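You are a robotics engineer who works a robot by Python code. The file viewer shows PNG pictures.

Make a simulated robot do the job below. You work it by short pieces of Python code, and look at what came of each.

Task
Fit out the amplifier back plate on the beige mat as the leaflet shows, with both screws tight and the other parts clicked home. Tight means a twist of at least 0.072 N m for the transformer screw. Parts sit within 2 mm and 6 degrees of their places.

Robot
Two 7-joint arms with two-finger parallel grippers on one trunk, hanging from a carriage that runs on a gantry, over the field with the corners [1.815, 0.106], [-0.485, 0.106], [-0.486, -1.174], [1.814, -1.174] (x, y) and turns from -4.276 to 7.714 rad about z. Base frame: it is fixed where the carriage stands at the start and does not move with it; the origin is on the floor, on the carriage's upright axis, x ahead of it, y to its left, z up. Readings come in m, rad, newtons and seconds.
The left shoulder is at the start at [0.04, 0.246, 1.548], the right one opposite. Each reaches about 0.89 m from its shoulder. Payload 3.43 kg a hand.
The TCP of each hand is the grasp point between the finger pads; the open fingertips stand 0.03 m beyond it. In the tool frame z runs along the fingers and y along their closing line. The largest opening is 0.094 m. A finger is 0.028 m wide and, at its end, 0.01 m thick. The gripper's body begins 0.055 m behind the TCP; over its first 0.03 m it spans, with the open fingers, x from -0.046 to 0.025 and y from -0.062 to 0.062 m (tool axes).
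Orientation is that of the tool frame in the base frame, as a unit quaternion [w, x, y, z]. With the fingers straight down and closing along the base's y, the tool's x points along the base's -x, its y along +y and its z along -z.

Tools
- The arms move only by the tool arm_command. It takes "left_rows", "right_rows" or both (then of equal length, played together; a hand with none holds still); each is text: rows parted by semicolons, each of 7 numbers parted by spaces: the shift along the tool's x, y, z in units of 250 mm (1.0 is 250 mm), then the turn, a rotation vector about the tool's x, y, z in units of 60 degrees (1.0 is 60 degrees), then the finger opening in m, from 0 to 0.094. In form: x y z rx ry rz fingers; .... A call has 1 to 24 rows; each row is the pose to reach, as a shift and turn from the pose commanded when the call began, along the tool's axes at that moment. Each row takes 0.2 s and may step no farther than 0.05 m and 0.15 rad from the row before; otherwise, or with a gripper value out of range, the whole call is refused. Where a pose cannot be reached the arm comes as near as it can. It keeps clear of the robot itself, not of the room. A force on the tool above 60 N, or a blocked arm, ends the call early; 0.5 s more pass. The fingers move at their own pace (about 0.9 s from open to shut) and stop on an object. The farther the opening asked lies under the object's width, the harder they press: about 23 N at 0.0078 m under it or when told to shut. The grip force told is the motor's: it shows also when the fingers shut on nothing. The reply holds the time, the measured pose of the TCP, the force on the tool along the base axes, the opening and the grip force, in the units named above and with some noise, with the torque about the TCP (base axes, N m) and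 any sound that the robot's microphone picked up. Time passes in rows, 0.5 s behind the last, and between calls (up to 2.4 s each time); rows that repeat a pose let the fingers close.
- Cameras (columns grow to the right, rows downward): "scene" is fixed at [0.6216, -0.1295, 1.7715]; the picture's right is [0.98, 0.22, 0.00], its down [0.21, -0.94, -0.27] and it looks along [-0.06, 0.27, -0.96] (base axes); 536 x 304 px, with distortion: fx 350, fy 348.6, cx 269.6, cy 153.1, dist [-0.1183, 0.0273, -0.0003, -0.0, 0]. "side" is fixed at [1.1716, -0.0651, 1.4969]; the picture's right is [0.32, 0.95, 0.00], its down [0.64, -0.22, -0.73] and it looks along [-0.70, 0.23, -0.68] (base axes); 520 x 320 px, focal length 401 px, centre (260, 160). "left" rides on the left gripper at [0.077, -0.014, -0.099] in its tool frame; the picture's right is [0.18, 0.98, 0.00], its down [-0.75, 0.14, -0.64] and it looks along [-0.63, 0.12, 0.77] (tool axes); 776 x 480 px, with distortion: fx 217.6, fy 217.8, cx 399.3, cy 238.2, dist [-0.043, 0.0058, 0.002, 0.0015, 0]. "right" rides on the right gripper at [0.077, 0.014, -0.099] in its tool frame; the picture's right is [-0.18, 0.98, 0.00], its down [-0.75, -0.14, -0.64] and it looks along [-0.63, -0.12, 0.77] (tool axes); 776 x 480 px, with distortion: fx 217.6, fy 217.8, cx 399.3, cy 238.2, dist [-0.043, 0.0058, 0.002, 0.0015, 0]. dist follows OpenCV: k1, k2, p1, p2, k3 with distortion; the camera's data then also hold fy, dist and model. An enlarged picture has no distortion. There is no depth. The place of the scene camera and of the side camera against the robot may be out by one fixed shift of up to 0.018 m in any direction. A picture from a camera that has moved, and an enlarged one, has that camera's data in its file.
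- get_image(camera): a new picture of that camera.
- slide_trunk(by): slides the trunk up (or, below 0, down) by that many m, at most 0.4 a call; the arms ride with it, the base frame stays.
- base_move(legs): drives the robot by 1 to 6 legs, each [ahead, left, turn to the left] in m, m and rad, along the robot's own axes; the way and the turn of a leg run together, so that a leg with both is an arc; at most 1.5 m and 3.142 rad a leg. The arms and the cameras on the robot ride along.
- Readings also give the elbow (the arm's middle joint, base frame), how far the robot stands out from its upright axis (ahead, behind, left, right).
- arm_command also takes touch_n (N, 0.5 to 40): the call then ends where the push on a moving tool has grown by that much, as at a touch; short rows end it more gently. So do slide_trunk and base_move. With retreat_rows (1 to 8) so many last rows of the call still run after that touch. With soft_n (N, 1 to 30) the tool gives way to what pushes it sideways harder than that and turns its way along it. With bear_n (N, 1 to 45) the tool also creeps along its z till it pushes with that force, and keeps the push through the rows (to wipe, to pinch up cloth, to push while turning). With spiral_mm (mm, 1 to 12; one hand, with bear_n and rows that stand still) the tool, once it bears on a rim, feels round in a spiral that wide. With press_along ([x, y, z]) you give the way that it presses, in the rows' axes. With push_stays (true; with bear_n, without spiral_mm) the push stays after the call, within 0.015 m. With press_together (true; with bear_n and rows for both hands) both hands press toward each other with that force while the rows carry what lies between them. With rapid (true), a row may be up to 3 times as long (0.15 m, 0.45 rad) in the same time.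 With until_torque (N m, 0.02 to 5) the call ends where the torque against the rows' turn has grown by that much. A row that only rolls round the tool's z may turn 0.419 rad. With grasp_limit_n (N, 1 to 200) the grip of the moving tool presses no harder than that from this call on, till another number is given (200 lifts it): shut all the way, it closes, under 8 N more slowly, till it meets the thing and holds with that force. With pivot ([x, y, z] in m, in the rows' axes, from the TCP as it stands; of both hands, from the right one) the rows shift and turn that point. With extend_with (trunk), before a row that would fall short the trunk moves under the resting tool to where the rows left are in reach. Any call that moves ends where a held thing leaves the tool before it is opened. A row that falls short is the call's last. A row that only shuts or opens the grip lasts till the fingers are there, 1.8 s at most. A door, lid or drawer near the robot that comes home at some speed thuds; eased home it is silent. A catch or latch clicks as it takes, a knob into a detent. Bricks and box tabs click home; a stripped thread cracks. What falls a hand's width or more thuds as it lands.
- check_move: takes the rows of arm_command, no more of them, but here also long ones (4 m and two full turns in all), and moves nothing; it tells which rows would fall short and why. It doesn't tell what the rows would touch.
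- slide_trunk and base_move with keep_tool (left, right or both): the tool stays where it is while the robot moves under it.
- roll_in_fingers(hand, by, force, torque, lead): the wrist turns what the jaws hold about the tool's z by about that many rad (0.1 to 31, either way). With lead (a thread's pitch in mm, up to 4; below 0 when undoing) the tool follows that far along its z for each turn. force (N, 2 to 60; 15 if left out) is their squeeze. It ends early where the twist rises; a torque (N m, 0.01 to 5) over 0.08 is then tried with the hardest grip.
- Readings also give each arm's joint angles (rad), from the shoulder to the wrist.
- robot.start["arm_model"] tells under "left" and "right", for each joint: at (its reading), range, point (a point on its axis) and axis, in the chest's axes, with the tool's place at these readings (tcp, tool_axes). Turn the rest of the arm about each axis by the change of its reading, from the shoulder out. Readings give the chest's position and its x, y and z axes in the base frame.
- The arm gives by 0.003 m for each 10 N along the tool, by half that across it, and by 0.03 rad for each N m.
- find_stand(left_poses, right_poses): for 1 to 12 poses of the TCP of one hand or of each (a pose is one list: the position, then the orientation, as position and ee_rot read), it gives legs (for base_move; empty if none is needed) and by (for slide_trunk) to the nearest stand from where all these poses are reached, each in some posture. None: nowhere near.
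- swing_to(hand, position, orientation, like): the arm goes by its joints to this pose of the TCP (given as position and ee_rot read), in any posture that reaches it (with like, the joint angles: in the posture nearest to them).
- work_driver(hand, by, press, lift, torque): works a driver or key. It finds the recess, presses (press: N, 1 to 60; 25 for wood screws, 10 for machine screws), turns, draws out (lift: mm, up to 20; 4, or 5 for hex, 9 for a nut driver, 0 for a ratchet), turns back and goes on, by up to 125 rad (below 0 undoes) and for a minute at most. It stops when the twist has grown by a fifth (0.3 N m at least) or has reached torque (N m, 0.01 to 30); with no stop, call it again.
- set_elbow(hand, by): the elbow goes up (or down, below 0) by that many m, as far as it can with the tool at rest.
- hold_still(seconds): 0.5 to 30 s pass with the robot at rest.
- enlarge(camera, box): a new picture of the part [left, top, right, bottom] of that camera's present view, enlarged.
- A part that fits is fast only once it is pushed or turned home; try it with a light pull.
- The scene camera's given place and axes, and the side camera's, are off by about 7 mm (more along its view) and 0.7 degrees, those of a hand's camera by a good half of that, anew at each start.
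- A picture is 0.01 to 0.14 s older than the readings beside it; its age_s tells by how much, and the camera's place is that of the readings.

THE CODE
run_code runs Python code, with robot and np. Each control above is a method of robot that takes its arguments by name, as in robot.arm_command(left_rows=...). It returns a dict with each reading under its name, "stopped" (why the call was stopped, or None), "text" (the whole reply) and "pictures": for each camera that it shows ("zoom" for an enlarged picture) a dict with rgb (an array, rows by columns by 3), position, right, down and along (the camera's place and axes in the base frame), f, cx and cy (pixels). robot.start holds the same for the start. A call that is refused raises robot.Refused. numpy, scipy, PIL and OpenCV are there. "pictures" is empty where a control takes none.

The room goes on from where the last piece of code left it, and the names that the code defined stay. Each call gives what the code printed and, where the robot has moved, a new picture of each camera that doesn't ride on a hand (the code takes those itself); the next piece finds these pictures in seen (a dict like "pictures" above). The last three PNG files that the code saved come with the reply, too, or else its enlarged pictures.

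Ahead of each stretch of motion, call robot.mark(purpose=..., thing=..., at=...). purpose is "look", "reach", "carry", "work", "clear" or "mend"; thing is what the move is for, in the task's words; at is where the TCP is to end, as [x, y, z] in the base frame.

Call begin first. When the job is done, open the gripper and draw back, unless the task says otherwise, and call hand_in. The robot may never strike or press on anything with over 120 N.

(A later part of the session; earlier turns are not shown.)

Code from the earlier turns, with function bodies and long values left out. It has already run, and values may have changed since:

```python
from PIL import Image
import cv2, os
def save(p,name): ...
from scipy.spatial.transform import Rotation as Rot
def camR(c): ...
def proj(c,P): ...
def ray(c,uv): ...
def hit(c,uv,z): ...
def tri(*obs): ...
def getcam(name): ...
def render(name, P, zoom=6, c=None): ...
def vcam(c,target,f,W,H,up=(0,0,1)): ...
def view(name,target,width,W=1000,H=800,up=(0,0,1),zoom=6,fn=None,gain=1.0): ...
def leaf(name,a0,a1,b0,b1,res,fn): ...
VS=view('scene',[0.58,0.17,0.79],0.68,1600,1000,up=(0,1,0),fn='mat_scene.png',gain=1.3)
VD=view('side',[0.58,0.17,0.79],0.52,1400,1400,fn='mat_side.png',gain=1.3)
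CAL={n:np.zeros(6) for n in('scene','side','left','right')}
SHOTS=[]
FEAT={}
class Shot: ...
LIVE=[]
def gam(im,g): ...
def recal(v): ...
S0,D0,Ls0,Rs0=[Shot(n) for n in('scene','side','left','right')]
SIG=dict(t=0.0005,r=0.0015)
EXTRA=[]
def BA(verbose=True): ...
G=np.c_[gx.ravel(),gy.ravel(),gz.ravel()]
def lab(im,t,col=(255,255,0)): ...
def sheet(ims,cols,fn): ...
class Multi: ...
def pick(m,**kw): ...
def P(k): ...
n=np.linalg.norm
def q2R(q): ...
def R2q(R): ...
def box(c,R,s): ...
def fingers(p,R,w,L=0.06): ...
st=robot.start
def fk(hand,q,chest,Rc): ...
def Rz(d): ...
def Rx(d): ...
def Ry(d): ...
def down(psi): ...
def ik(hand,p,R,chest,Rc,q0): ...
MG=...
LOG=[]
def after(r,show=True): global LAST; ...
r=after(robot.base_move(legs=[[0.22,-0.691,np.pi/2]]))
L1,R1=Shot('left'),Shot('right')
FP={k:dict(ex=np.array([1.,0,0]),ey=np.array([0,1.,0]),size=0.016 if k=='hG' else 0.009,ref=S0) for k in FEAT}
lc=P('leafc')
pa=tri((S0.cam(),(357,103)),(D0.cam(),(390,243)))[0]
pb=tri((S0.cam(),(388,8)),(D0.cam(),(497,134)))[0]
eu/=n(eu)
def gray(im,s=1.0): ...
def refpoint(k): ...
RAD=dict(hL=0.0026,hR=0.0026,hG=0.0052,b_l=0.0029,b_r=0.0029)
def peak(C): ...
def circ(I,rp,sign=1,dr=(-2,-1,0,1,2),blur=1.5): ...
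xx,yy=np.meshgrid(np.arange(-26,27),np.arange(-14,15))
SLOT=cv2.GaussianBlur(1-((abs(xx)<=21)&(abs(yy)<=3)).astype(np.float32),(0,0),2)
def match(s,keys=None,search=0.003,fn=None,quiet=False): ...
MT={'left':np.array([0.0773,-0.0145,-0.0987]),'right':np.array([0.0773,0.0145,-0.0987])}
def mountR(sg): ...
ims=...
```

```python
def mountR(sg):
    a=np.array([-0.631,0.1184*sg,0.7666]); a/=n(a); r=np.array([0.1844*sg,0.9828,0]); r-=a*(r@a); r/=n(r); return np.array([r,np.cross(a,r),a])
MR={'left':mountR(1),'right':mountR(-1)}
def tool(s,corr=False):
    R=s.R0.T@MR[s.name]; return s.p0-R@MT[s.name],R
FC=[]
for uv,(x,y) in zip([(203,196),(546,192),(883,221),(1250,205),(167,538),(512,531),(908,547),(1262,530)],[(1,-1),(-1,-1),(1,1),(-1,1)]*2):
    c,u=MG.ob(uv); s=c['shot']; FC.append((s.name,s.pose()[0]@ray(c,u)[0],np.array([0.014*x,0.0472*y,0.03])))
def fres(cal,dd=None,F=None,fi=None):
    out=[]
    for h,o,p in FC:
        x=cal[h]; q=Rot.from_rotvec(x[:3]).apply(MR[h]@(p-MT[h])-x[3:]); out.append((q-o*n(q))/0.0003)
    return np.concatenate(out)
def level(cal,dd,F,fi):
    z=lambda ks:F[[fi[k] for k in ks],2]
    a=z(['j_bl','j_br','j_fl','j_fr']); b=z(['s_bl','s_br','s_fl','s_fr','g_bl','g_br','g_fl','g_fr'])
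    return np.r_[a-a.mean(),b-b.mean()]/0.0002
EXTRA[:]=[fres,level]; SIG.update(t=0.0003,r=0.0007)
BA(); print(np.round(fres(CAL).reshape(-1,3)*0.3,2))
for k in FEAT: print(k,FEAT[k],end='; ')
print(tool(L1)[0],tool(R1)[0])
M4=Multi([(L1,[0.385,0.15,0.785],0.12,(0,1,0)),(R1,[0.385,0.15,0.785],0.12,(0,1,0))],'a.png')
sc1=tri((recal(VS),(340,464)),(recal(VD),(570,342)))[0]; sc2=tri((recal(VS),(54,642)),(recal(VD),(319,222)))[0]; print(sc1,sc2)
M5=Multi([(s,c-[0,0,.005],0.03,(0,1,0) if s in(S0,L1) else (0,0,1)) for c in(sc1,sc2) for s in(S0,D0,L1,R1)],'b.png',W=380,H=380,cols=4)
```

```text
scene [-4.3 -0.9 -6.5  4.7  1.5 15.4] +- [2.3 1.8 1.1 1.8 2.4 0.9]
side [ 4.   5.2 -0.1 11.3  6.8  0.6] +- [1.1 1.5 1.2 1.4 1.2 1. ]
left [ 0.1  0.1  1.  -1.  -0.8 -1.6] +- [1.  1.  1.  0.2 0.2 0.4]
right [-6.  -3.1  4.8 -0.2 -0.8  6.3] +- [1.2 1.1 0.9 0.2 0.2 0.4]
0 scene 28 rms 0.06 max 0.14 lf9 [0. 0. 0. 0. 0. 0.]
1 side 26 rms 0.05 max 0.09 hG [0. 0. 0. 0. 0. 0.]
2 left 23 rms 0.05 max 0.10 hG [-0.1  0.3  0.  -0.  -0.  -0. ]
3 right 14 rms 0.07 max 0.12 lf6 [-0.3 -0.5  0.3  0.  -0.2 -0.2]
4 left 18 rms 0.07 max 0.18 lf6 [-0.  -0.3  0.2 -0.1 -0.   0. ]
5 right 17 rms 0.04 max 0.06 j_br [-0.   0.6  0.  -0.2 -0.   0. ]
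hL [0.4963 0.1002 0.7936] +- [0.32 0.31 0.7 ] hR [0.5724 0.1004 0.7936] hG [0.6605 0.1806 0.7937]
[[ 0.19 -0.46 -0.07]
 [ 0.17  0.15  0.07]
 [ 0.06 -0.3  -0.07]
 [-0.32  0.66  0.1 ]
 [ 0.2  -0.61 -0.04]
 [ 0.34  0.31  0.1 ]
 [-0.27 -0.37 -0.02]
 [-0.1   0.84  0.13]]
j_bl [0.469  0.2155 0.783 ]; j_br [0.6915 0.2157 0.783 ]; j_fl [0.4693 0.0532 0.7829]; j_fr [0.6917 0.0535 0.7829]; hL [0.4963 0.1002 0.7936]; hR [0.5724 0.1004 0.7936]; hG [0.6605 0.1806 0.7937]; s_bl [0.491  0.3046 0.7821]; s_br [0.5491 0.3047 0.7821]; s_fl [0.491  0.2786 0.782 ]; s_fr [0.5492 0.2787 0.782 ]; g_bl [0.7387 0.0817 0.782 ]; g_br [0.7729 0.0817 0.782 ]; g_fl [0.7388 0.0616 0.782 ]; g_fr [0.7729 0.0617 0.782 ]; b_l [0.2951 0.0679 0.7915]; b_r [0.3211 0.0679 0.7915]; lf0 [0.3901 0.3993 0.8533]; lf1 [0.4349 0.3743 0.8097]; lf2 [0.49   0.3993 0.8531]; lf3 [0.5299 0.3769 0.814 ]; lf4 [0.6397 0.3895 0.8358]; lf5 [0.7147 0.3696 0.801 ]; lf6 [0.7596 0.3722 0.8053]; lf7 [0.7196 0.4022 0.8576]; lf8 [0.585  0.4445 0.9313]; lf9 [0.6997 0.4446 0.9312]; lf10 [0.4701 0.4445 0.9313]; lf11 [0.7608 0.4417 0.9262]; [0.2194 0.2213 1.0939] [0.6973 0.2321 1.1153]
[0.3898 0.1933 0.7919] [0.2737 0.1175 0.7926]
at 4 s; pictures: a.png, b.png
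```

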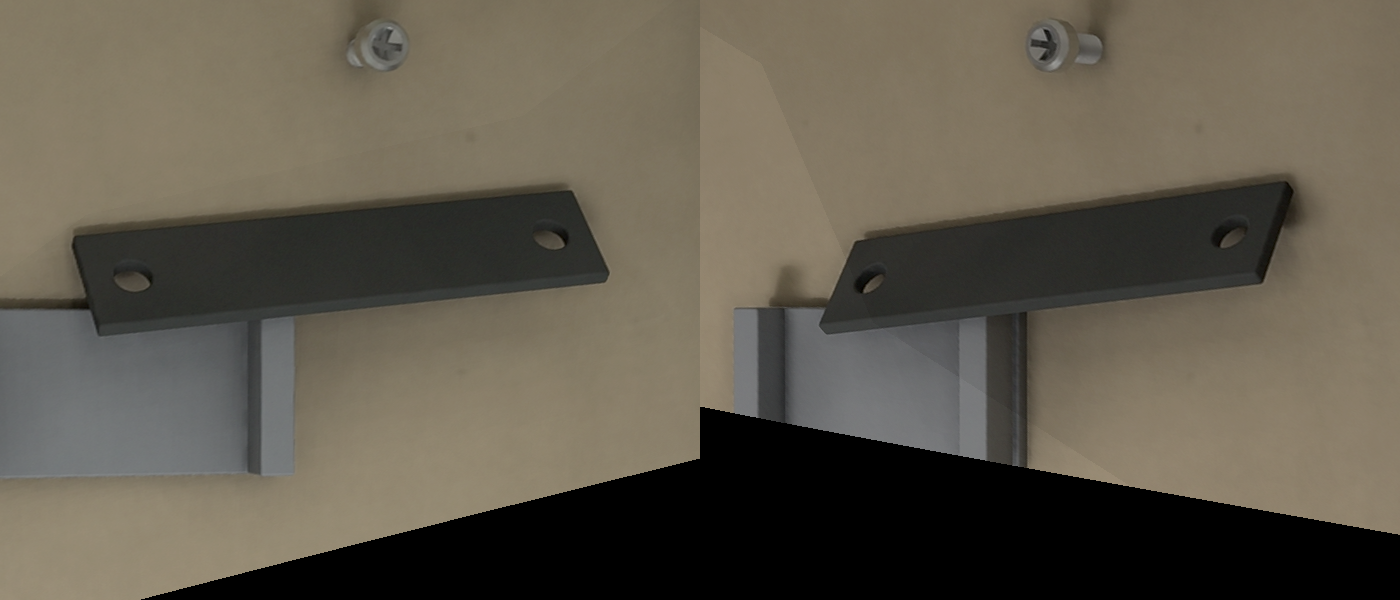

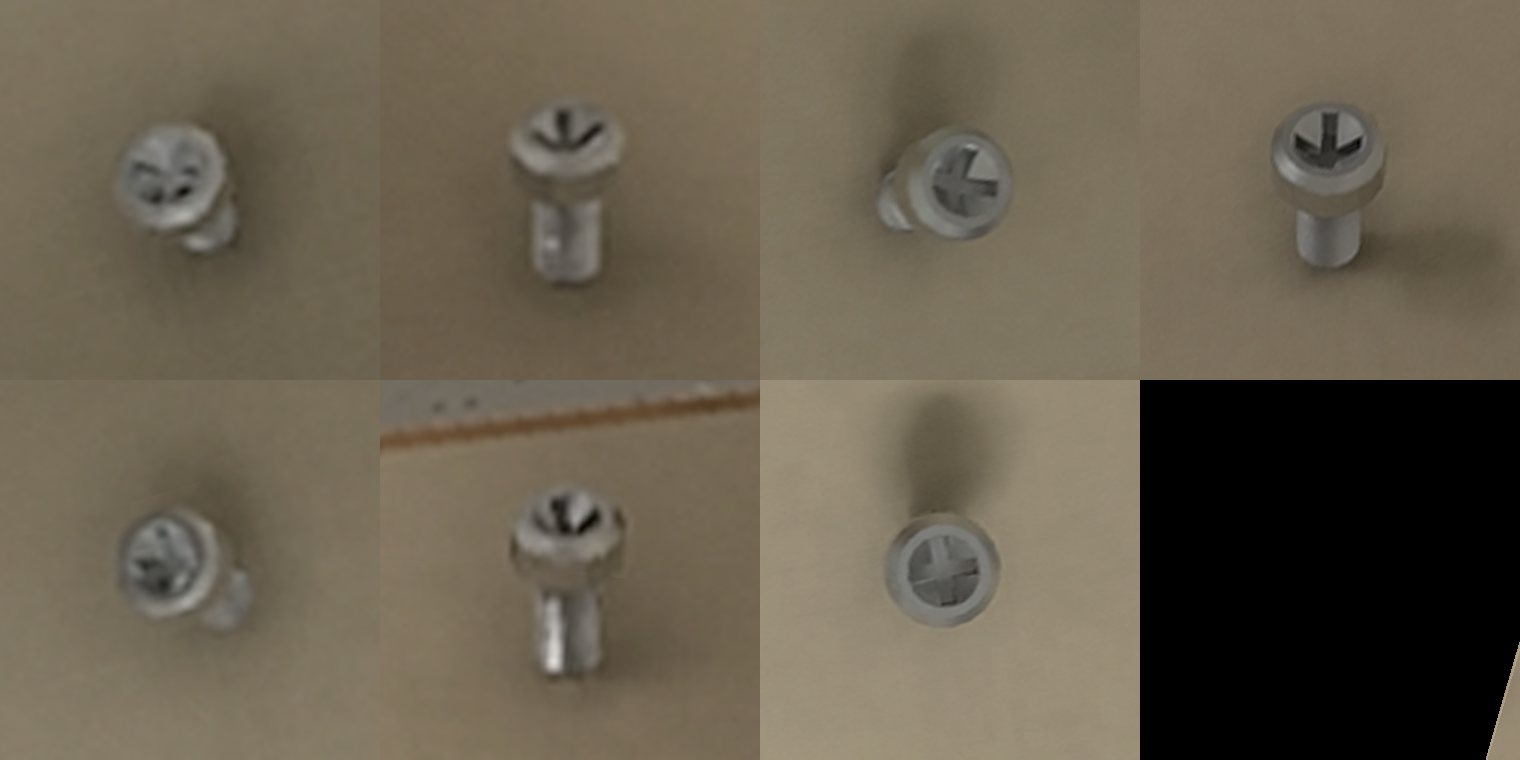

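```python
pick(M4,st_h1=[(133,276),(870,278)],st_h2=[(550,234),(1230,232)],st_fl=[(97,322),(820,326)],st_br=[(570,191),(1287,181)],st_bl=[(76,235),(854,241)],st_fr=[(609,269),(1255,273)],rib_b=[(294,317),(985,318)],speck1=[(470,135),(1198,128)])
ZT=P('speck1')[2]; print('table',ZT,P('speck2'))
print('holder',[M4.hit(u,ZT+z) for u,z in(((294,473),.009),((260,474),.009),((50,310),.002),((1027,312),.002),((760,308),.009))])
def grid(im,c,res,step=0.01,lab_=True):
    im=np.ascontiguousarray(im); H,W=im.shape[:2]
    for x in np.arange(np.ceil((c[0]-W/2*res)/step),np.floor((c[0]+W/2*res)/step)+1)*step:
        u=int(round(W//2+(x-c[0])/res)); cv2.line(im,(u,0),(u,8),(255,255,0),1); cv2.putText(im,'%d'%round(x*1000),(u-12,20),0,0.35,(255,255,0),1,cv2.LINE_AA)
    for y in np.arange(np.ceil((c[1]-H/2*res)/step),np.floor((c[1]+H/2*res)/step)+1)*step:
        v=int(round(H//2-(y-c[1])/res)); cv2.line(im,(0,v),(8,v),(255,255,0),1); cv2.putText(im,'%d'%round(y*1000),(10,v+4),0,0.35,(255,255,0),1,cv2.LINE_AA)
    return im
ZP=FEAT['hL'][2]
M6=Multi([(s,c,0.04,(0,1,0) if s in(S0,Ls0) else (0,0,1)) for c in(FEAT['hL']+[-.003,0,.003],FEAT['hR']+[.003,0,.003]) for s in(D0,Ls0,Rs0)],'a.png',W=500,H=500,cols=3,gain=1.6)
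```

```text
st_h1 [0.3464 0.1537 0.7862] [0.1, 0.1]
st_h2 [0.422  0.1616 0.7861] [0.2, 0.2]
st_fl [0.339  0.1456 0.7913] [0.5, 0.5]
st_br [0.4289 0.1699 0.7795] [0.0, 0.0]
st_bl [0.338  0.1605 0.7805] [0.2, 0.2]
st_fr [0.4306 0.1552 0.7921] [0.4, 0.4]
rib_b [0.3737 0.1469 0.7885] [0.1, 0.1]
speck1 [0.4103 0.1793 0.7776] [0.2, 0.2]
table 0.7775757287504408 [0.9056 0.262  0.7782]
holder [array([0.3744, 0.1206, 0.7866]), array([0.3683, 0.1206, 0.7866]), array([0.3339, 0.1481, 0.7796]), array([0.3762, 0.1478, 0.7796]), array([0.3208, 0.148 , 0.7866])]
at 4 s; pictures: a.png
```

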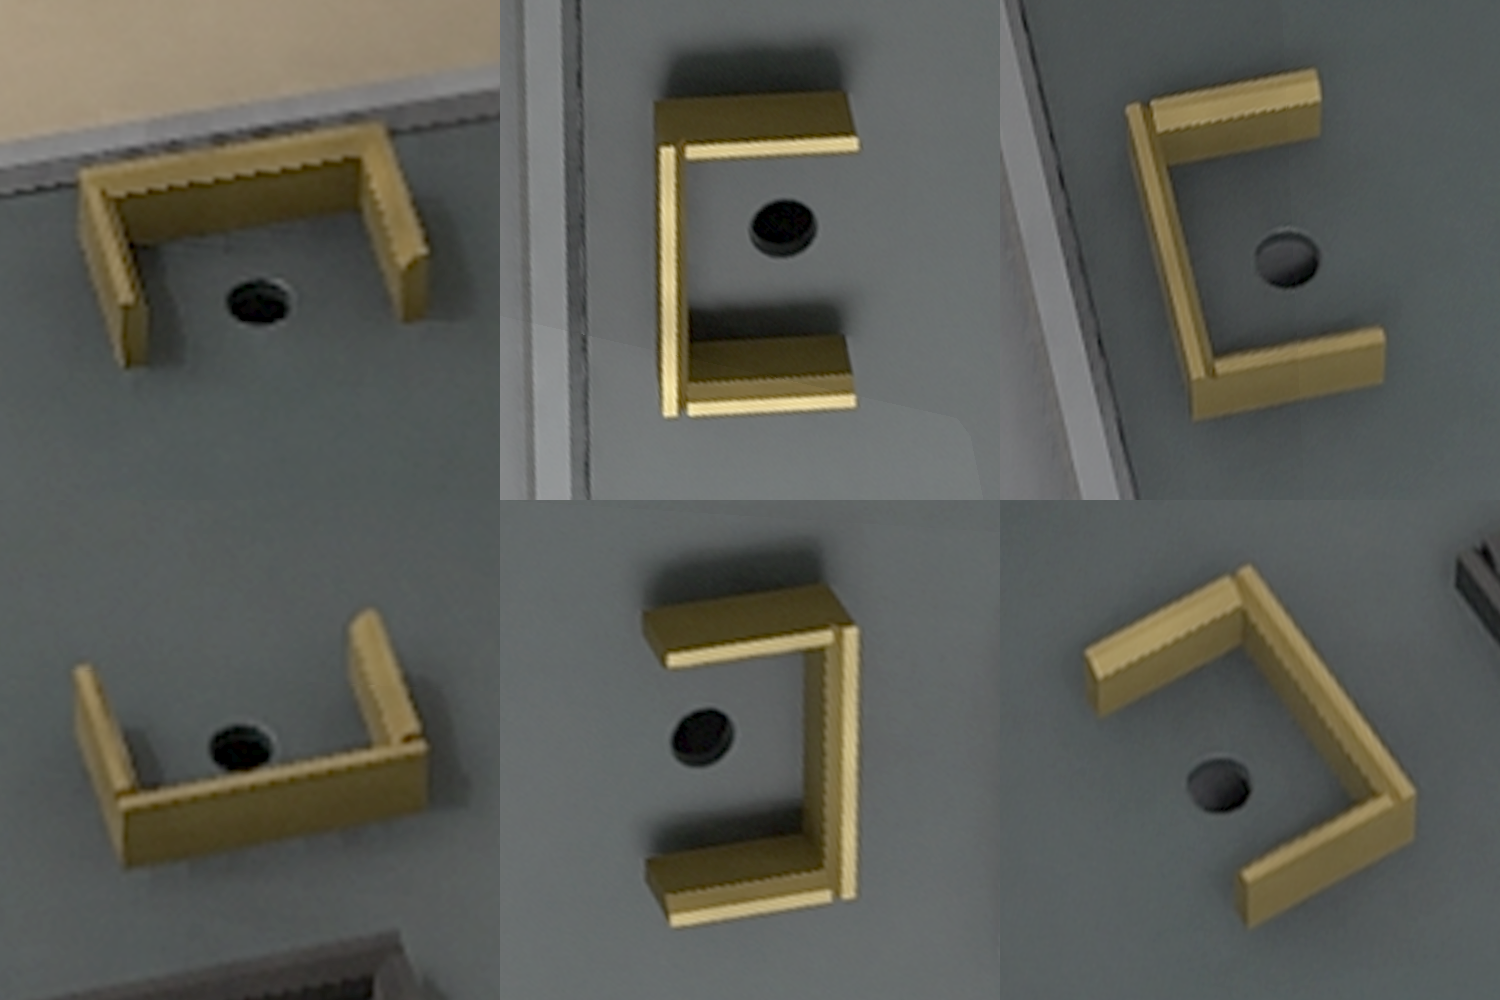

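```python
print([ (M6.hit(u,ZP)-FEAT['hL'])*1000 for u in((1194,421),(1384,383),(1320,135),(1168,166),(846,92),(656,100),(847,336))])
print(M6.tri((118,300),(856,407),(1386,337))[0]-FEAT['hL'])
from scipy.special import comb
CMD={}; GR={'left':0.094,'right':0.094}
def now(h):
    c=getcam(h); U,_,Vt=np.linalg.svd(camR(c)); R=(U@Vt).T@MR[h]; return np.array(c['position'])-R@MT[h],R
def rv(R): return Rot.from_matrix(R).as_rotvec()
def ss(t): t=np.clip(t,0,1); return t*t*(3-2*t)
def bez(C,u): C=np.array(C,float); m=len(C)-1; return sum(comb(m,i)*((1-u)**(m-i)*u**i)[:,None]*C[i] for i in range(m+1))
def prof(N):
    v=np.minimum(np.minimum(np.arange(N)+0.7,N-np.arange(N)-0.45)/max(1.0,min(3.5,N/3)),1); return np.cumsum(v)/v.sum()
def plan(h,p,R=None,g=None,via=(),rot=(0,1),gw=(0,1),N=None,v=0.22,w=0.68,frm=None,rvec=None):
    p0,R0=frm or now(h); R=R0 if R is None else R; g0=GR[h]; g=g0 if g is None else g
    u=np.linspace(0,1,400); B=bez([p0,*via,p],u); dr=rv(R@R0.T) if rvec is None else np.array(rvec)
    L=np.r_[0,np.cumsum(n(np.diff(B,axis=0),axis=1))]; sl=L/L[-1] if L[-1]>1e-5 else u
    fr=np.clip((sl-rot[0])/(rot[1]-rot[0]),0,1)
    T=np.r_[0,np.cumsum(np.maximum(np.maximum(np.diff(L)/v,np.diff(fr)*n(dr)/w),1e-9))]
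    if N is None:
        N=2
        while np.diff(np.r_[0,prof(N)]).max()*T[-1]>0.2: N+=1
    t=prof(N)*T[-1]; out=[]
    for ti in t:
        pi=np.array([np.interp(ti,T,B[:,k]) for k in range(3)]); Ri=Rot.from_rotvec(dr*np.interp(ti,T,fr)).as_matrix()@R0
        s_=np.interp(ti,T,sl); out.append((pi,Ri,g if s_>=gw[0] else g0))
    return out
def rows(path,frm):
    p0,R0=frm
    return '; '.join(' '.join('%.5f'%x for x in np.r_[R0.T@(p-p0)/0.25,rv(R0.T@R)/(np.pi/3),g]) for p,R,g in path)
def brief(r,hs):
    known=('time','left_','right_','trunk travel','robot x','stands out','chest ')
    for h in hs:
        p,R=now(h); e='' if h not in CMD else 'err mm %s mrad %s'%(np.round((p-CMD[h][0])*1e3,1),np.round(rv(R@CMD[h][1].T)*1e3,1))
        print(h,'t',r['time'],p,e,'F',r[h+'_wrist_force'],'T',r[h+'_wrist_torque'],'w',r[h+'_grip_width'],'gf',r[h+'_grip_force'],'q',np.round(r[h+'_joint angles'],2),'chest z',r['chest position'][2])
    ex=[l for l in r['text'].split('\n') if not l.startswith(known) or 'mean' in l]
    if ex or r['stopped']: print('  >>',r['stopped'],'|',' / '.join(ex))
def run(left=None,right=None,check=False,frm=None,**kw):
    paths={h:p for h,p in(('left',left),('right',right)) if p}; N=max(len(p) for p in paths.values())
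    for h in paths: paths[h]=paths[h]+[paths[h][-1]]*(N-len(paths[h]))
    base={h:(frm or {}).get(h) or now(h) for h in paths}; k=-(-N//24); cuts=np.linspace(0,N,k+1).round().astype(int)
    if check:
        idx=np.unique(np.linspace(0,N-1,min(N,24)).round().astype(int))
        print(N,'rows:',robot.check_move(**{h+'_rows':rows([paths[h][i] for i in idx],base[h]) for h in paths})['text']); return
    for a,b in zip(cuts[:-1],cuts[1:]):
        r=after(robot.arm_command(**{h+'_rows':rows(paths[h][a:b],base[h]) for h in paths},**kw),False)
        for h in paths: base[h]=CMD[h]=paths[h][b-1][:2]; GR[h]=paths[h][b-1][2]
        if r['stopped']: break
    brief(r,paths); return r
def go(h,p,R=None,g=None,hold=0,check=False,frm=None,**kw):
    pk_={k:kw.pop(k) for k in('via','rot','gw','N','v','w','rvec') if k in kw}
    pa=plan(h,np.array(p,float),R,g,frm=frm,**pk_); pa+=[pa[-1]]*hold
    return run(**{h:pa},check=check,frm={h:frm},**kw)
def mark(p,t,at): robot.mark(purpose=p,thing=t,at=[float(x) for x in at])
tl=np.array([0.351,0.154,ZT+0.03+0.045])
mark('reach','black strip',tl)
r=after(robot.slide_trunk(by=-0.13),False); brief(r,['left','right'])
Rpre=Rx(45)@down(89); tr_=np.array([0.871,0.02,0.875]); print(Rpre)
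pl_=plan('left',tl,down(0),0.034,via=[[0.30,0.16,0.96]]); pr_=plan('right',tr_,Rpre,0.06,via=[[0.82,0.08,0.96]],N=len(pl_))
run(pl_,pr_,check=True)
```

```text
[array([-10.2932, -12.4491,   0.    ]), array([  5.1912, -12.4241,   0.    ]), array([ 5.1652, 10.5773,  0.    ]), array([-7.5178, 10.4401,  0.    ]), array([ 4.963 , 12.3822,  0.    ]), array([-10.1865,  12.4992,   0.    ]), array([  5.2404, -10.4623,   0.    ])]
[ 0.0051 -0.0124  0.008 ]
left t 6.6 [0.2198 0.2211 0.9651]  F [-1.0, 0.6, 0.1] T [0.0, 0.01, -0.04] w 0.0942 gf 0.0 q [ 0.36  0.04  0.32  1.42 -0.38 -1.78  0.05] chest z 1.4183
right t 6.6 [0.6985 0.2324 0.9857]  F [-0.8, 0.4, -0.2] T [-0.02, -0.01, 0.02] w 0.0942 gf 0.0 q [ 0.32 -0.08 -0.24  1.51  0.01 -1.84  0.25] chest z 1.4183
[[-0.0175 -0.9998  0.    ]
 [-0.707   0.0123  0.7071]
 [-0.707   0.0123 -0.7071]]
16 rows: left hand would fall short: row 2, 3, 4, 5, 6, 7, 8, 9 (row 2: the arm would meet the robot's body; short by 0.006 m and 0.052 rad; another posture of the arm reaches the last pose; with extend_with the robot looks for a place from which the rows are in reach)
at 7 s; pictures: scene, side
```

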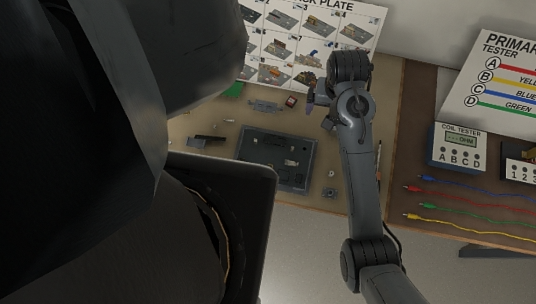

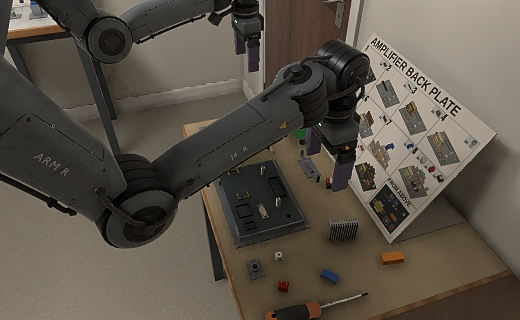

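```python
for via,rot in(([[0.25,0.20,0.89]],(0.1,1)),([[0.25,0.20,0.89]],(0.25,1)),([[0.24,0.20,0.885]],(0.4,1)),([[0.24,0.20,0.885]],(0.6,1))):
    pl_=plan('left',tl,down(0),0.034,via=via,rot=rot); run(pl_,check=True)
print(np.array([p for p,_,_ in pl_])[:8])
```

```text
16 rows: every row is in reach
17 rows: every row is in reach
17 rows: every row is in reach
18 rows: every row is in reach
[[0.2221 0.2189 0.957 ]
 [0.2297 0.2129 0.9384]
 [0.2472 0.2021 0.9123]
 [0.2774 0.1865 0.8857]
 [0.289  0.181  0.8783]
 [0.2942 0.1786 0.8754]
 [0.2994 0.1762 0.8726]
 [0.3048 0.1738 0.87  ]]
at 7 s; pictures: scene, side
```

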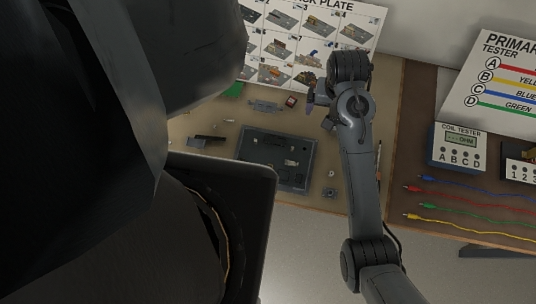

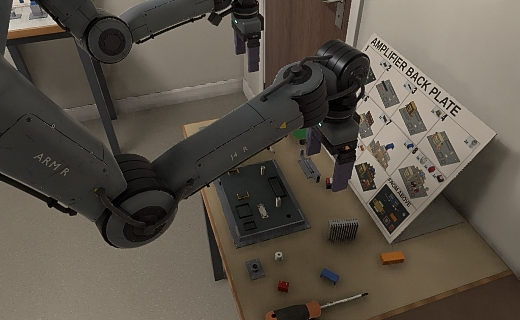

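```python
mark('reach','black strip',tl)
pl_=plan('left',tl,down(0),0.034,via=[[0.25,0.20,0.89]],rot=(0.1,1)); pr_=plan('right',tr_,Rpre,0.06,via=[[0.82,0.08,0.96]],N=len(pl_))
r=run(pl_,pr_)
L2,R2=Shot('left'),Shot('right')
ims=match(L2)+match(R2); BA()
sheet([L2.c['rgb'],R2.c['rgb']],2,'a.png')
M7=Multi([(L2,[0.37,0.155,0.785],0.09),(R2,[0.875,0.11,0.79],0.12)],'b.png',draw=[fingers(*tool(L2),r['left_grip_width'])])
```

```text
left t 10.2 [0.3507 0.1535 0.8514] err mm [-0.3 -0.5 -1.2] mrad [-0.2 -4.6  4.7] F [0.6, -0.5, -0.6] T [-0.01, 0.01, 0.0] w 0.034 gf 0.0 q [ 0.19  0.08  0.04  1.34 -1.   -1.49 -0.68] chest z 1.4182
right t 10.2 [0.8718 0.0211 0.8734] err mm [ 0.8  1.1 -1.6] mrad [-4.5  1.6 -1.3] F [0.1, -0.2, 0.5] T [0.02, 0.01, -0.03] w 0.06 gf 0.0 q [-0.73  0.37 -0.18  2.    0.21 -0.49  0.33] chest z 1.4182
  >> None | left joints allow a turn about the tool's z of: [3.491, -4.712] / right joints allow a turn about the tool's z of: [2.094, -3.84]
left j_fl(1.6,-1.5) b_l(0.2,-1.4) b_r(0.4,-1.4) lf0(0.6,0.3) lf1(0.9,0.2) lf2(1.1,0.4) lf10(1.0,0.9)
right lf0(0.3,1.4) lf1(0.2,1.5) lf2(0.2,1.4) lf3(0.2,1.4) lf4(0.0,1.4) lf8(0.2,1.3) lf10(0.2,1.5)
scene [-3.9 -0.  -5.8  5.3  1.  15.4] +- [2.1 1.7 1.  1.7 2.1 0.8]
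side [ 3.9  6.4  0.1 12.1  6.2  1. ] +- [1.  1.2 1.  1.2 1.1 0.8]
left [-0.6 -0.2  1.8 -1.  -0.7 -1.8] +- [0.9 0.9 0.8 0.2 0.2 0.3]
right [-6.5 -4.3  5.2 -0.4 -0.7  6.2] +- [1.1 0.9 0.8 0.2 0.2 0.4]
0 scene 28 rms 0.07 max 0.17 lf9 [0. 0. 0. 0. 0. 0.]
1 side 26 rms 0.05 max 0.09 s_br [0. 0. 0. 0. 0. 0.]
2 left 23 rms 0.06 max 0.11 j_fl [-0.   0.6  0.4 -0.2  0.  -0.2]
3 right 14 rms 0.07 max 0.15 hG [ 0.  -0.2  0.2  0.  -0.  -0. ]
4 left 18 rms 0.10 max 0.24 lf6 [-0.1 -0.2  0.  -0.1 -0.  -0.1]
5 right 17 rms 0.05 max 0.09 lf0 [ 0.1  0.5 -0.1 -0.1  0.1 -0.1]
6 left 7 rms 0.06 max 0.11 j_fl [-0.1 -0.5 -0.1  0.3 -0.1  0.2]
7 right 7 rms 0.06 max 0.09 lf1 [-0.4 -0.4  0.2  0.1 -0.1 -0.1]
hL [0.4962 0.0999 0.7945] +- [0.28 0.27 0.49] hR [0.5722 0.1002 0.7945] hG [0.6601 0.1804 0.7945]
at 10 s; pictures: scene, side, a.png, b.png
```

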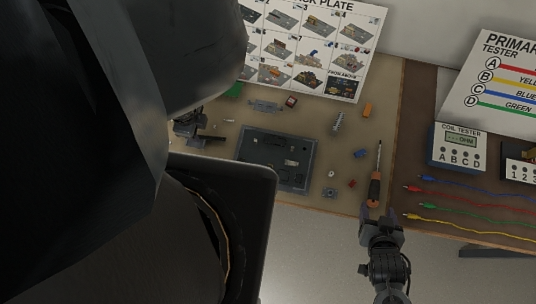

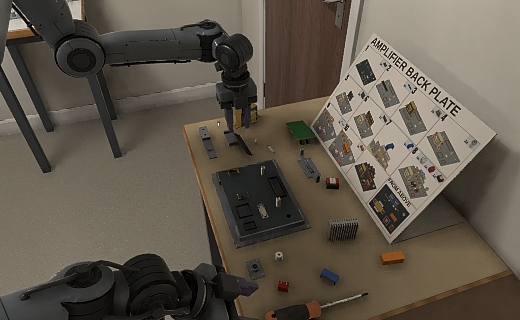

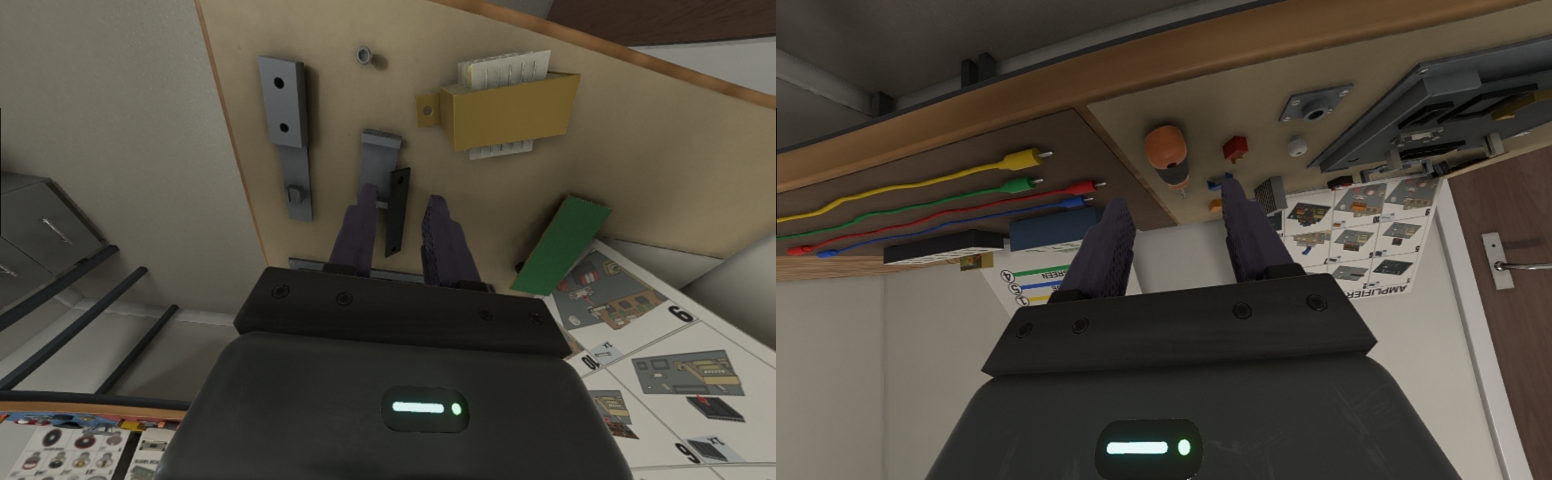

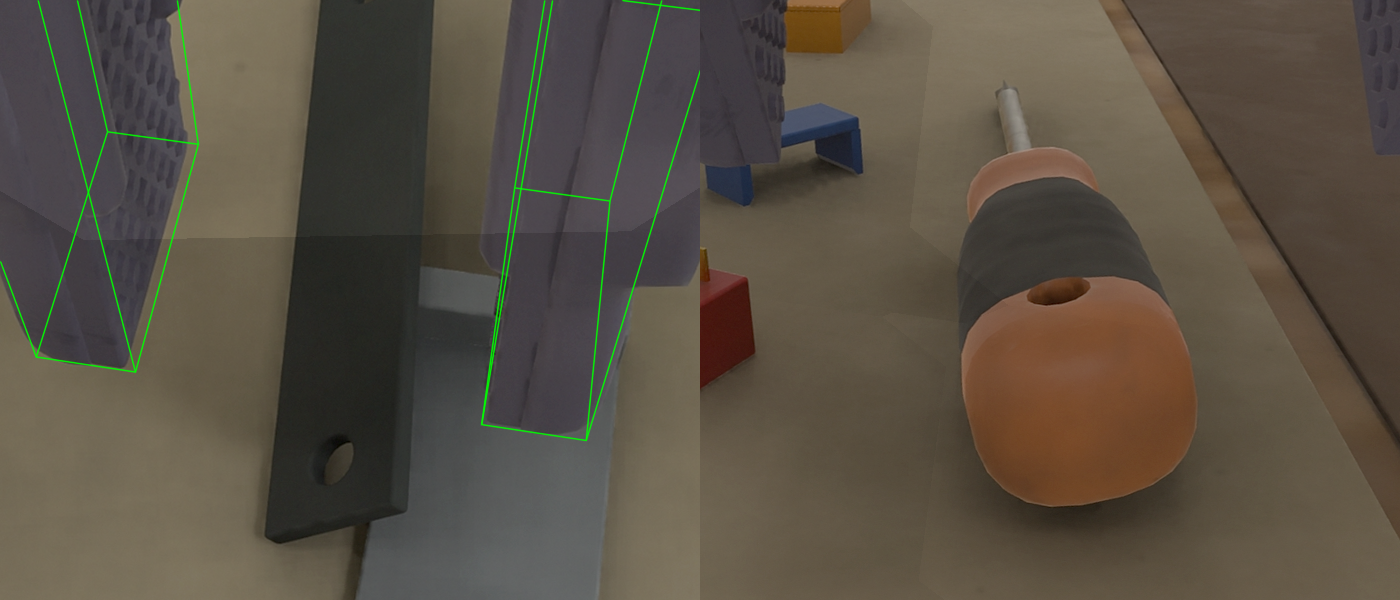

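```python
ZT=FEAT['s_fl'][2]-0.0041; print(ZT,P('speck1'),P('speck2'))
mark('work','black strip',[0.3505,0.1725,ZT+0.036])
r=go('left',[0.3505,0.159,ZT+0.036],down(0),via=[[0.3505,0.156,ZT+0.045]],v=0.08)
r=go('left',[0.3505,0.1725,ZT+0.036],down(0),v=0.02,touch_n=6)
L3,D3=Shot('left'),Shot('side',False)
M7=Multi([(L3,[0.36,0.16,0.785],0.08),(D3,[0.385,0.165,0.785],0.11)],'b.png')
```

```text
0.7787882529520223 [0.4102 0.179  0.7785] [0.9049 0.262  0.7789]
left t 11.4 [0.3504 0.159  0.8142] err mm [-0.1 -0.  -0.6] mrad [-2.5  5.2 -2.4] F [-0.5, -0.6, 0.2] T [0.0, 0.04, -0.02] w 0.034 gf 0.0 q [ 0.23  0.16 -0.12  1.2  -0.86 -1.33 -0.69] chest z 1.4182
  >> None | left joints allow a turn about the tool's z of: [4.014, -3.665]
left t 12.9 [0.3529 0.1742 0.8162] err mm [2.4 1.7 1.4] mrad [ 8.1 -2.3 -4.8] F [0.1, 0.1, -1.1] T [-0.02, 0.03, 0.0] w 0.034 gf 0.2 q [ 0.26  0.16 -0.14  1.16 -0.84 -1.31 -0.7 ] chest z 1.4182
  >> None | left joints allow a turn about the tool's z of: [4.014, -3.665]
at 13 s; pictures: scene, side, b.png
```

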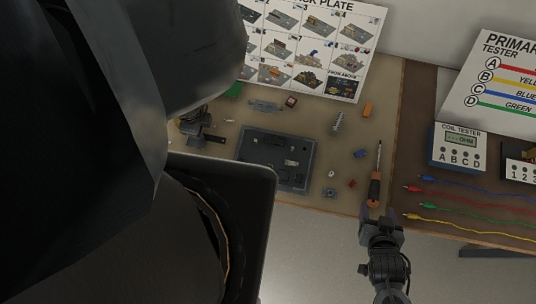

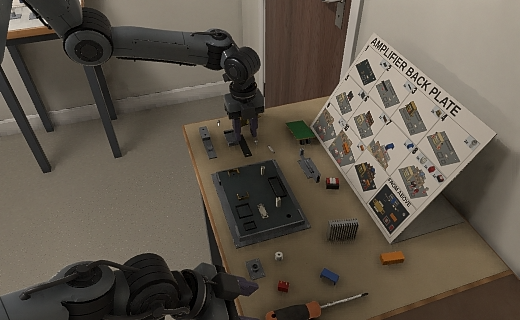

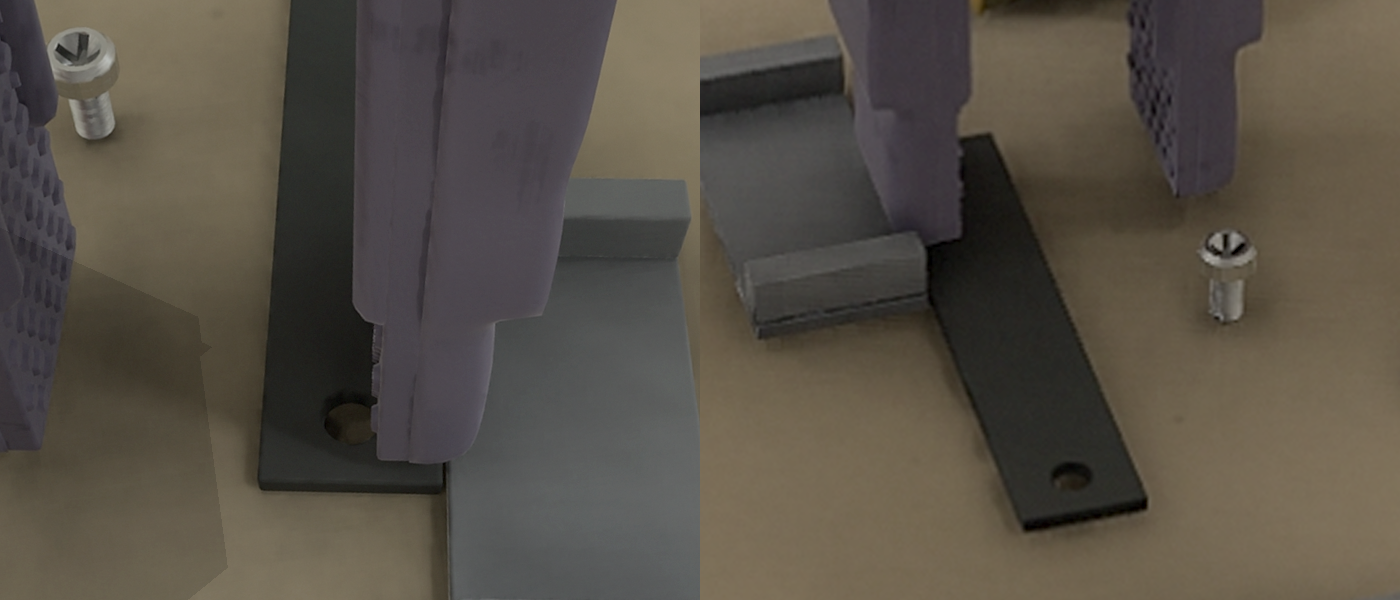

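```python
ims=match(L3); BA()
for x in LOG: print(x['left_position'],x['left_ee_rot'],x['left_joint angles'],x['chest position'])
print(tool(L2)[0],tool(L3)[0])
def findc(s,c,rad,search=0.004,sign=1,res=0.0001,dr=(-2,-1,0,1,2),ex=(1,0,0),ey=(0,1,0),zoom=None):
    I=s.ortho(c,2*(rad+search)+0.001,2*(rad+search)+0.001,res,ex,ey,zoom=zoom or (6 if s.name in('side','scene') else 4)); a,b,sc,rr=circ(I,rad/res,sign,dr)
    return np.array(c)+a*res*np.array(ex)-b*res*np.array(ey),round(sc,2),rr*res
for z in(0.002,0.0025): print([M7.hit(u,ZT+z) for u in((258,478),(441,482),(990,134),(1022,522),(1148,499),(1071,475),(352,418))])
M7.show('b.png',draw=[fingers(*tool(L3),0.034)])
```

```text
left b_l(0.7,1.3) b_r(0.8,1.3) lf0(0.9,0.3) lf1(0.7,0.5)
scene [-4.6 -0.6 -5.7  4.9  1.6 15.8] +- [2.1 1.6 1.  1.7 2.1 0.8]
side [ 4.2  5.5  0.8 11.4  6.   1.3] +- [1.  1.2 1.  1.2 1.1 0.8]
left [-0.1 -0.1  1.7 -1.  -0.8 -1.9] +- [0.8 0.8 0.8 0.2 0.2 0.3]
right [-6.  -4.2  5.2 -0.3 -0.8  6.2] +- [1.1 0.9 0.8 0.2 0.2 0.4]
0 scene 28 rms 0.07 max 0.16 lf9 [0. 0. 0. 0. 0. 0.]
1 side 26 rms 0.05 max 0.09 s_br [0. 0. 0. 0. 0. 0.]
2 left 23 rms 0.06 max 0.12 j_fl [ 0.1  0.5  0.2 -0.2  0.1 -0.1]
3 right 14 rms 0.07 max 0.14 j_fl [ 0.  -0.4  0.   0.1 -0.  -0.1]
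4 left 18 rms 0.09 max 0.21 lf6 [-0.1 -0.1  0.2 -0.2 -0.  -0.1]
5 right 17 rms 0.05 max 0.10 lf0 [ 0.1  0.5  0.1 -0.1  0.1 -0.1]
6 left 7 rms 0.09 max 0.13 b_r [ 0.2 -0.5 -0.6  0.6  0.1  0.5]
7 right 7 rms 0.04 max 0.06 lf4 [-0.3 -0.3  0.2  0.  -0.1 -0.1]
8 left 4 rms 0.10 max 0.13 b_r [-0.5  0.3  0.5 -0.3 -0.4 -0.5]
hL [0.4964 0.1001 0.7945] +- [0.28 0.26 0.47] hR [0.5724 0.1003 0.7945] hG [0.6603 0.1805 0.7946]
[0.2199, 0.2221, 1.0951] [0.0, 0.724, -0.689, 0.0] [0.363, 0.04, 0.323, 1.412, -0.377, -1.784, 0.052] [0.6007, -0.2945, 1.548]
[0.2218, 0.2206, 0.965] [0.0, 0.724, -0.689, 0.0] [0.363, 0.038, 0.323, 1.415, -0.375, -1.785, 0.049] [0.6014, -0.2933, 1.4183]
[0.3515, 0.1548, 0.8512] [0.002, -0.002, 1.0, 0.0] [0.187, 0.075, 0.044, 1.335, -0.995, -1.487, -0.679] [0.6015, -0.2934, 1.4182]
[0.3495, 0.1608, 0.8144] [-0.004, 0.002, 1.0, -0.001] [0.229, 0.164, -0.124, 1.197, -0.86, -1.33, -0.691] [0.6014, -0.2933, 1.4182]
[0.3526, 0.1725, 0.8172] [0.0, 0.002, 1.0, 0.004] [0.265, 0.164, -0.138, 1.159, -0.843, -1.309, -0.703] [0.6014, -0.2933, 1.4182]
[0.3507 0.1535 0.8514] [0.3529 0.1742 0.8162]
[array([0.3388, 0.169 , 0.7808]), array([0.3388, 0.1491, 0.7808]), array([0.3381, 0.1681, 0.7808]), array([0.4294, 0.1485, 0.7808]), array([0.4295, 0.1685, 0.7808]), array([0.4212, 0.1586, 0.7808]), array([0.3465, 0.1589, 0.7808])]
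[array([0.3386, 0.1689, 0.7813]), array([0.3386, 0.1491, 0.7813]), array([0.3386, 0.168 , 0.7813]), array([0.43  , 0.1484, 0.7813]), array([0.4301, 0.1683, 0.7813]), array([0.4217, 0.1584, 0.7813]), array([0.3462, 0.1589, 0.7813])]
at 13 s; pictures: b.png
```

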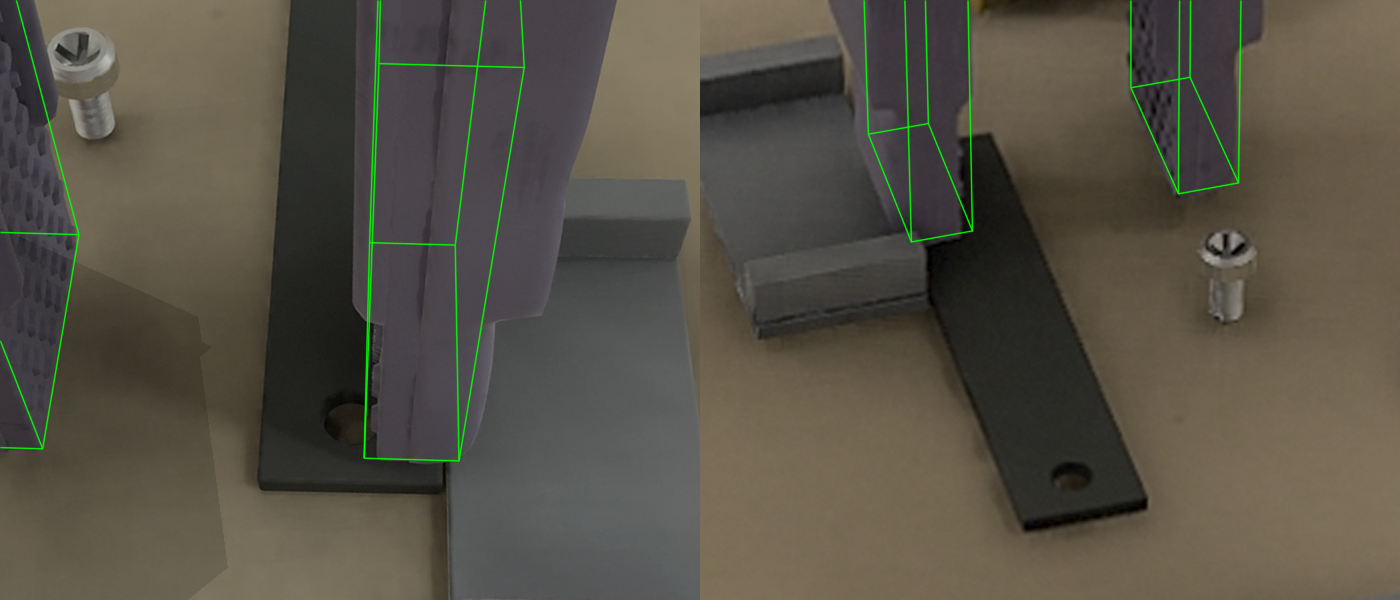

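```python
SIG.update(t=0.00075,r=0.002)
BA(False); ZT=FEAT['s_fl'][2]-0.0041
cm=np.array([0.58,0.215,ZT]); res=0.0002
def dog(I,res):
    g=np.log(gray(I,0.5)+5); return cv2.GaussianBlur(g,(0,0),0.0016/res)-cv2.GaussianBlur(g,(0,0),0.0006/res)
from scipy.ndimage import maximum_filter, minimum_filter
O=[s.ortho(cm,0.68,0.39,res) for s in(S0,D0)]
def matmask(I):
    f=cv2.GaussianBlur(I,(0,0),2).astype(float); a=f[...,0]/(f[...,2]+1); b=f[...,0]/(f[...,1]+1)
    return minimum_filter(((a>1.15)&(a<1.6)&(b>1.02)&(b<1.22)&(f[...,0]>80)).astype(np.uint8),41)>0
Dg=np.minimum(dog(O[0],res),dog(O[1],res)); ok=matmask(O[0])&matmask(O[1])
jj,ii=np.nonzero((Dg==maximum_filter(Dg,25))&(Dg>0.012)&ok); print(len(ii))
im=np.ascontiguousarray(gam(O[0],1.3)); cand=[]
for m_,(i,j) in enumerate(zip(ii,jj)):
    p=cm+[(i-im.shape[1]//2)*res,-(j-im.shape[0]//2)*res,0]; cand.append(p); cv2.circle(im,(int(i),int(j)),20,(255,0,0),2); cv2.putText(im,'%d %.0f'%(m_,Dg[j,i]*1000),(int(i)+20,int(j)),0,1,(255,0,0),2)
Image.fromarray(cv2.resize(im,None,fx=0.45,fy=0.45,interpolation=cv2.INTER_AREA)).save('a.png')
for s in SHOTS[2:]: print(s.name,np.round(s.d*1e3,1))
```

```text
56
left [-0.   0.8  0.4 -0.3  0.2 -0.1]
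right [-0.6 -0.7  0.3  0.2 -0.3 -0.3]
left [-0.  -0.3  0.6 -0.6 -0.  -0.3]
right [-0.6  0.9  0.5 -0.1  0.  -0.3]
left [-0.1 -0.6 -0.6  0.8  0.1  0.6]
right [-1.  -0.6  1.  -0.  -0.3 -0.2]
left [-0.6  0.1  1.  -0.3 -0.5 -0.5]
at 13 s; pictures: a.png
```

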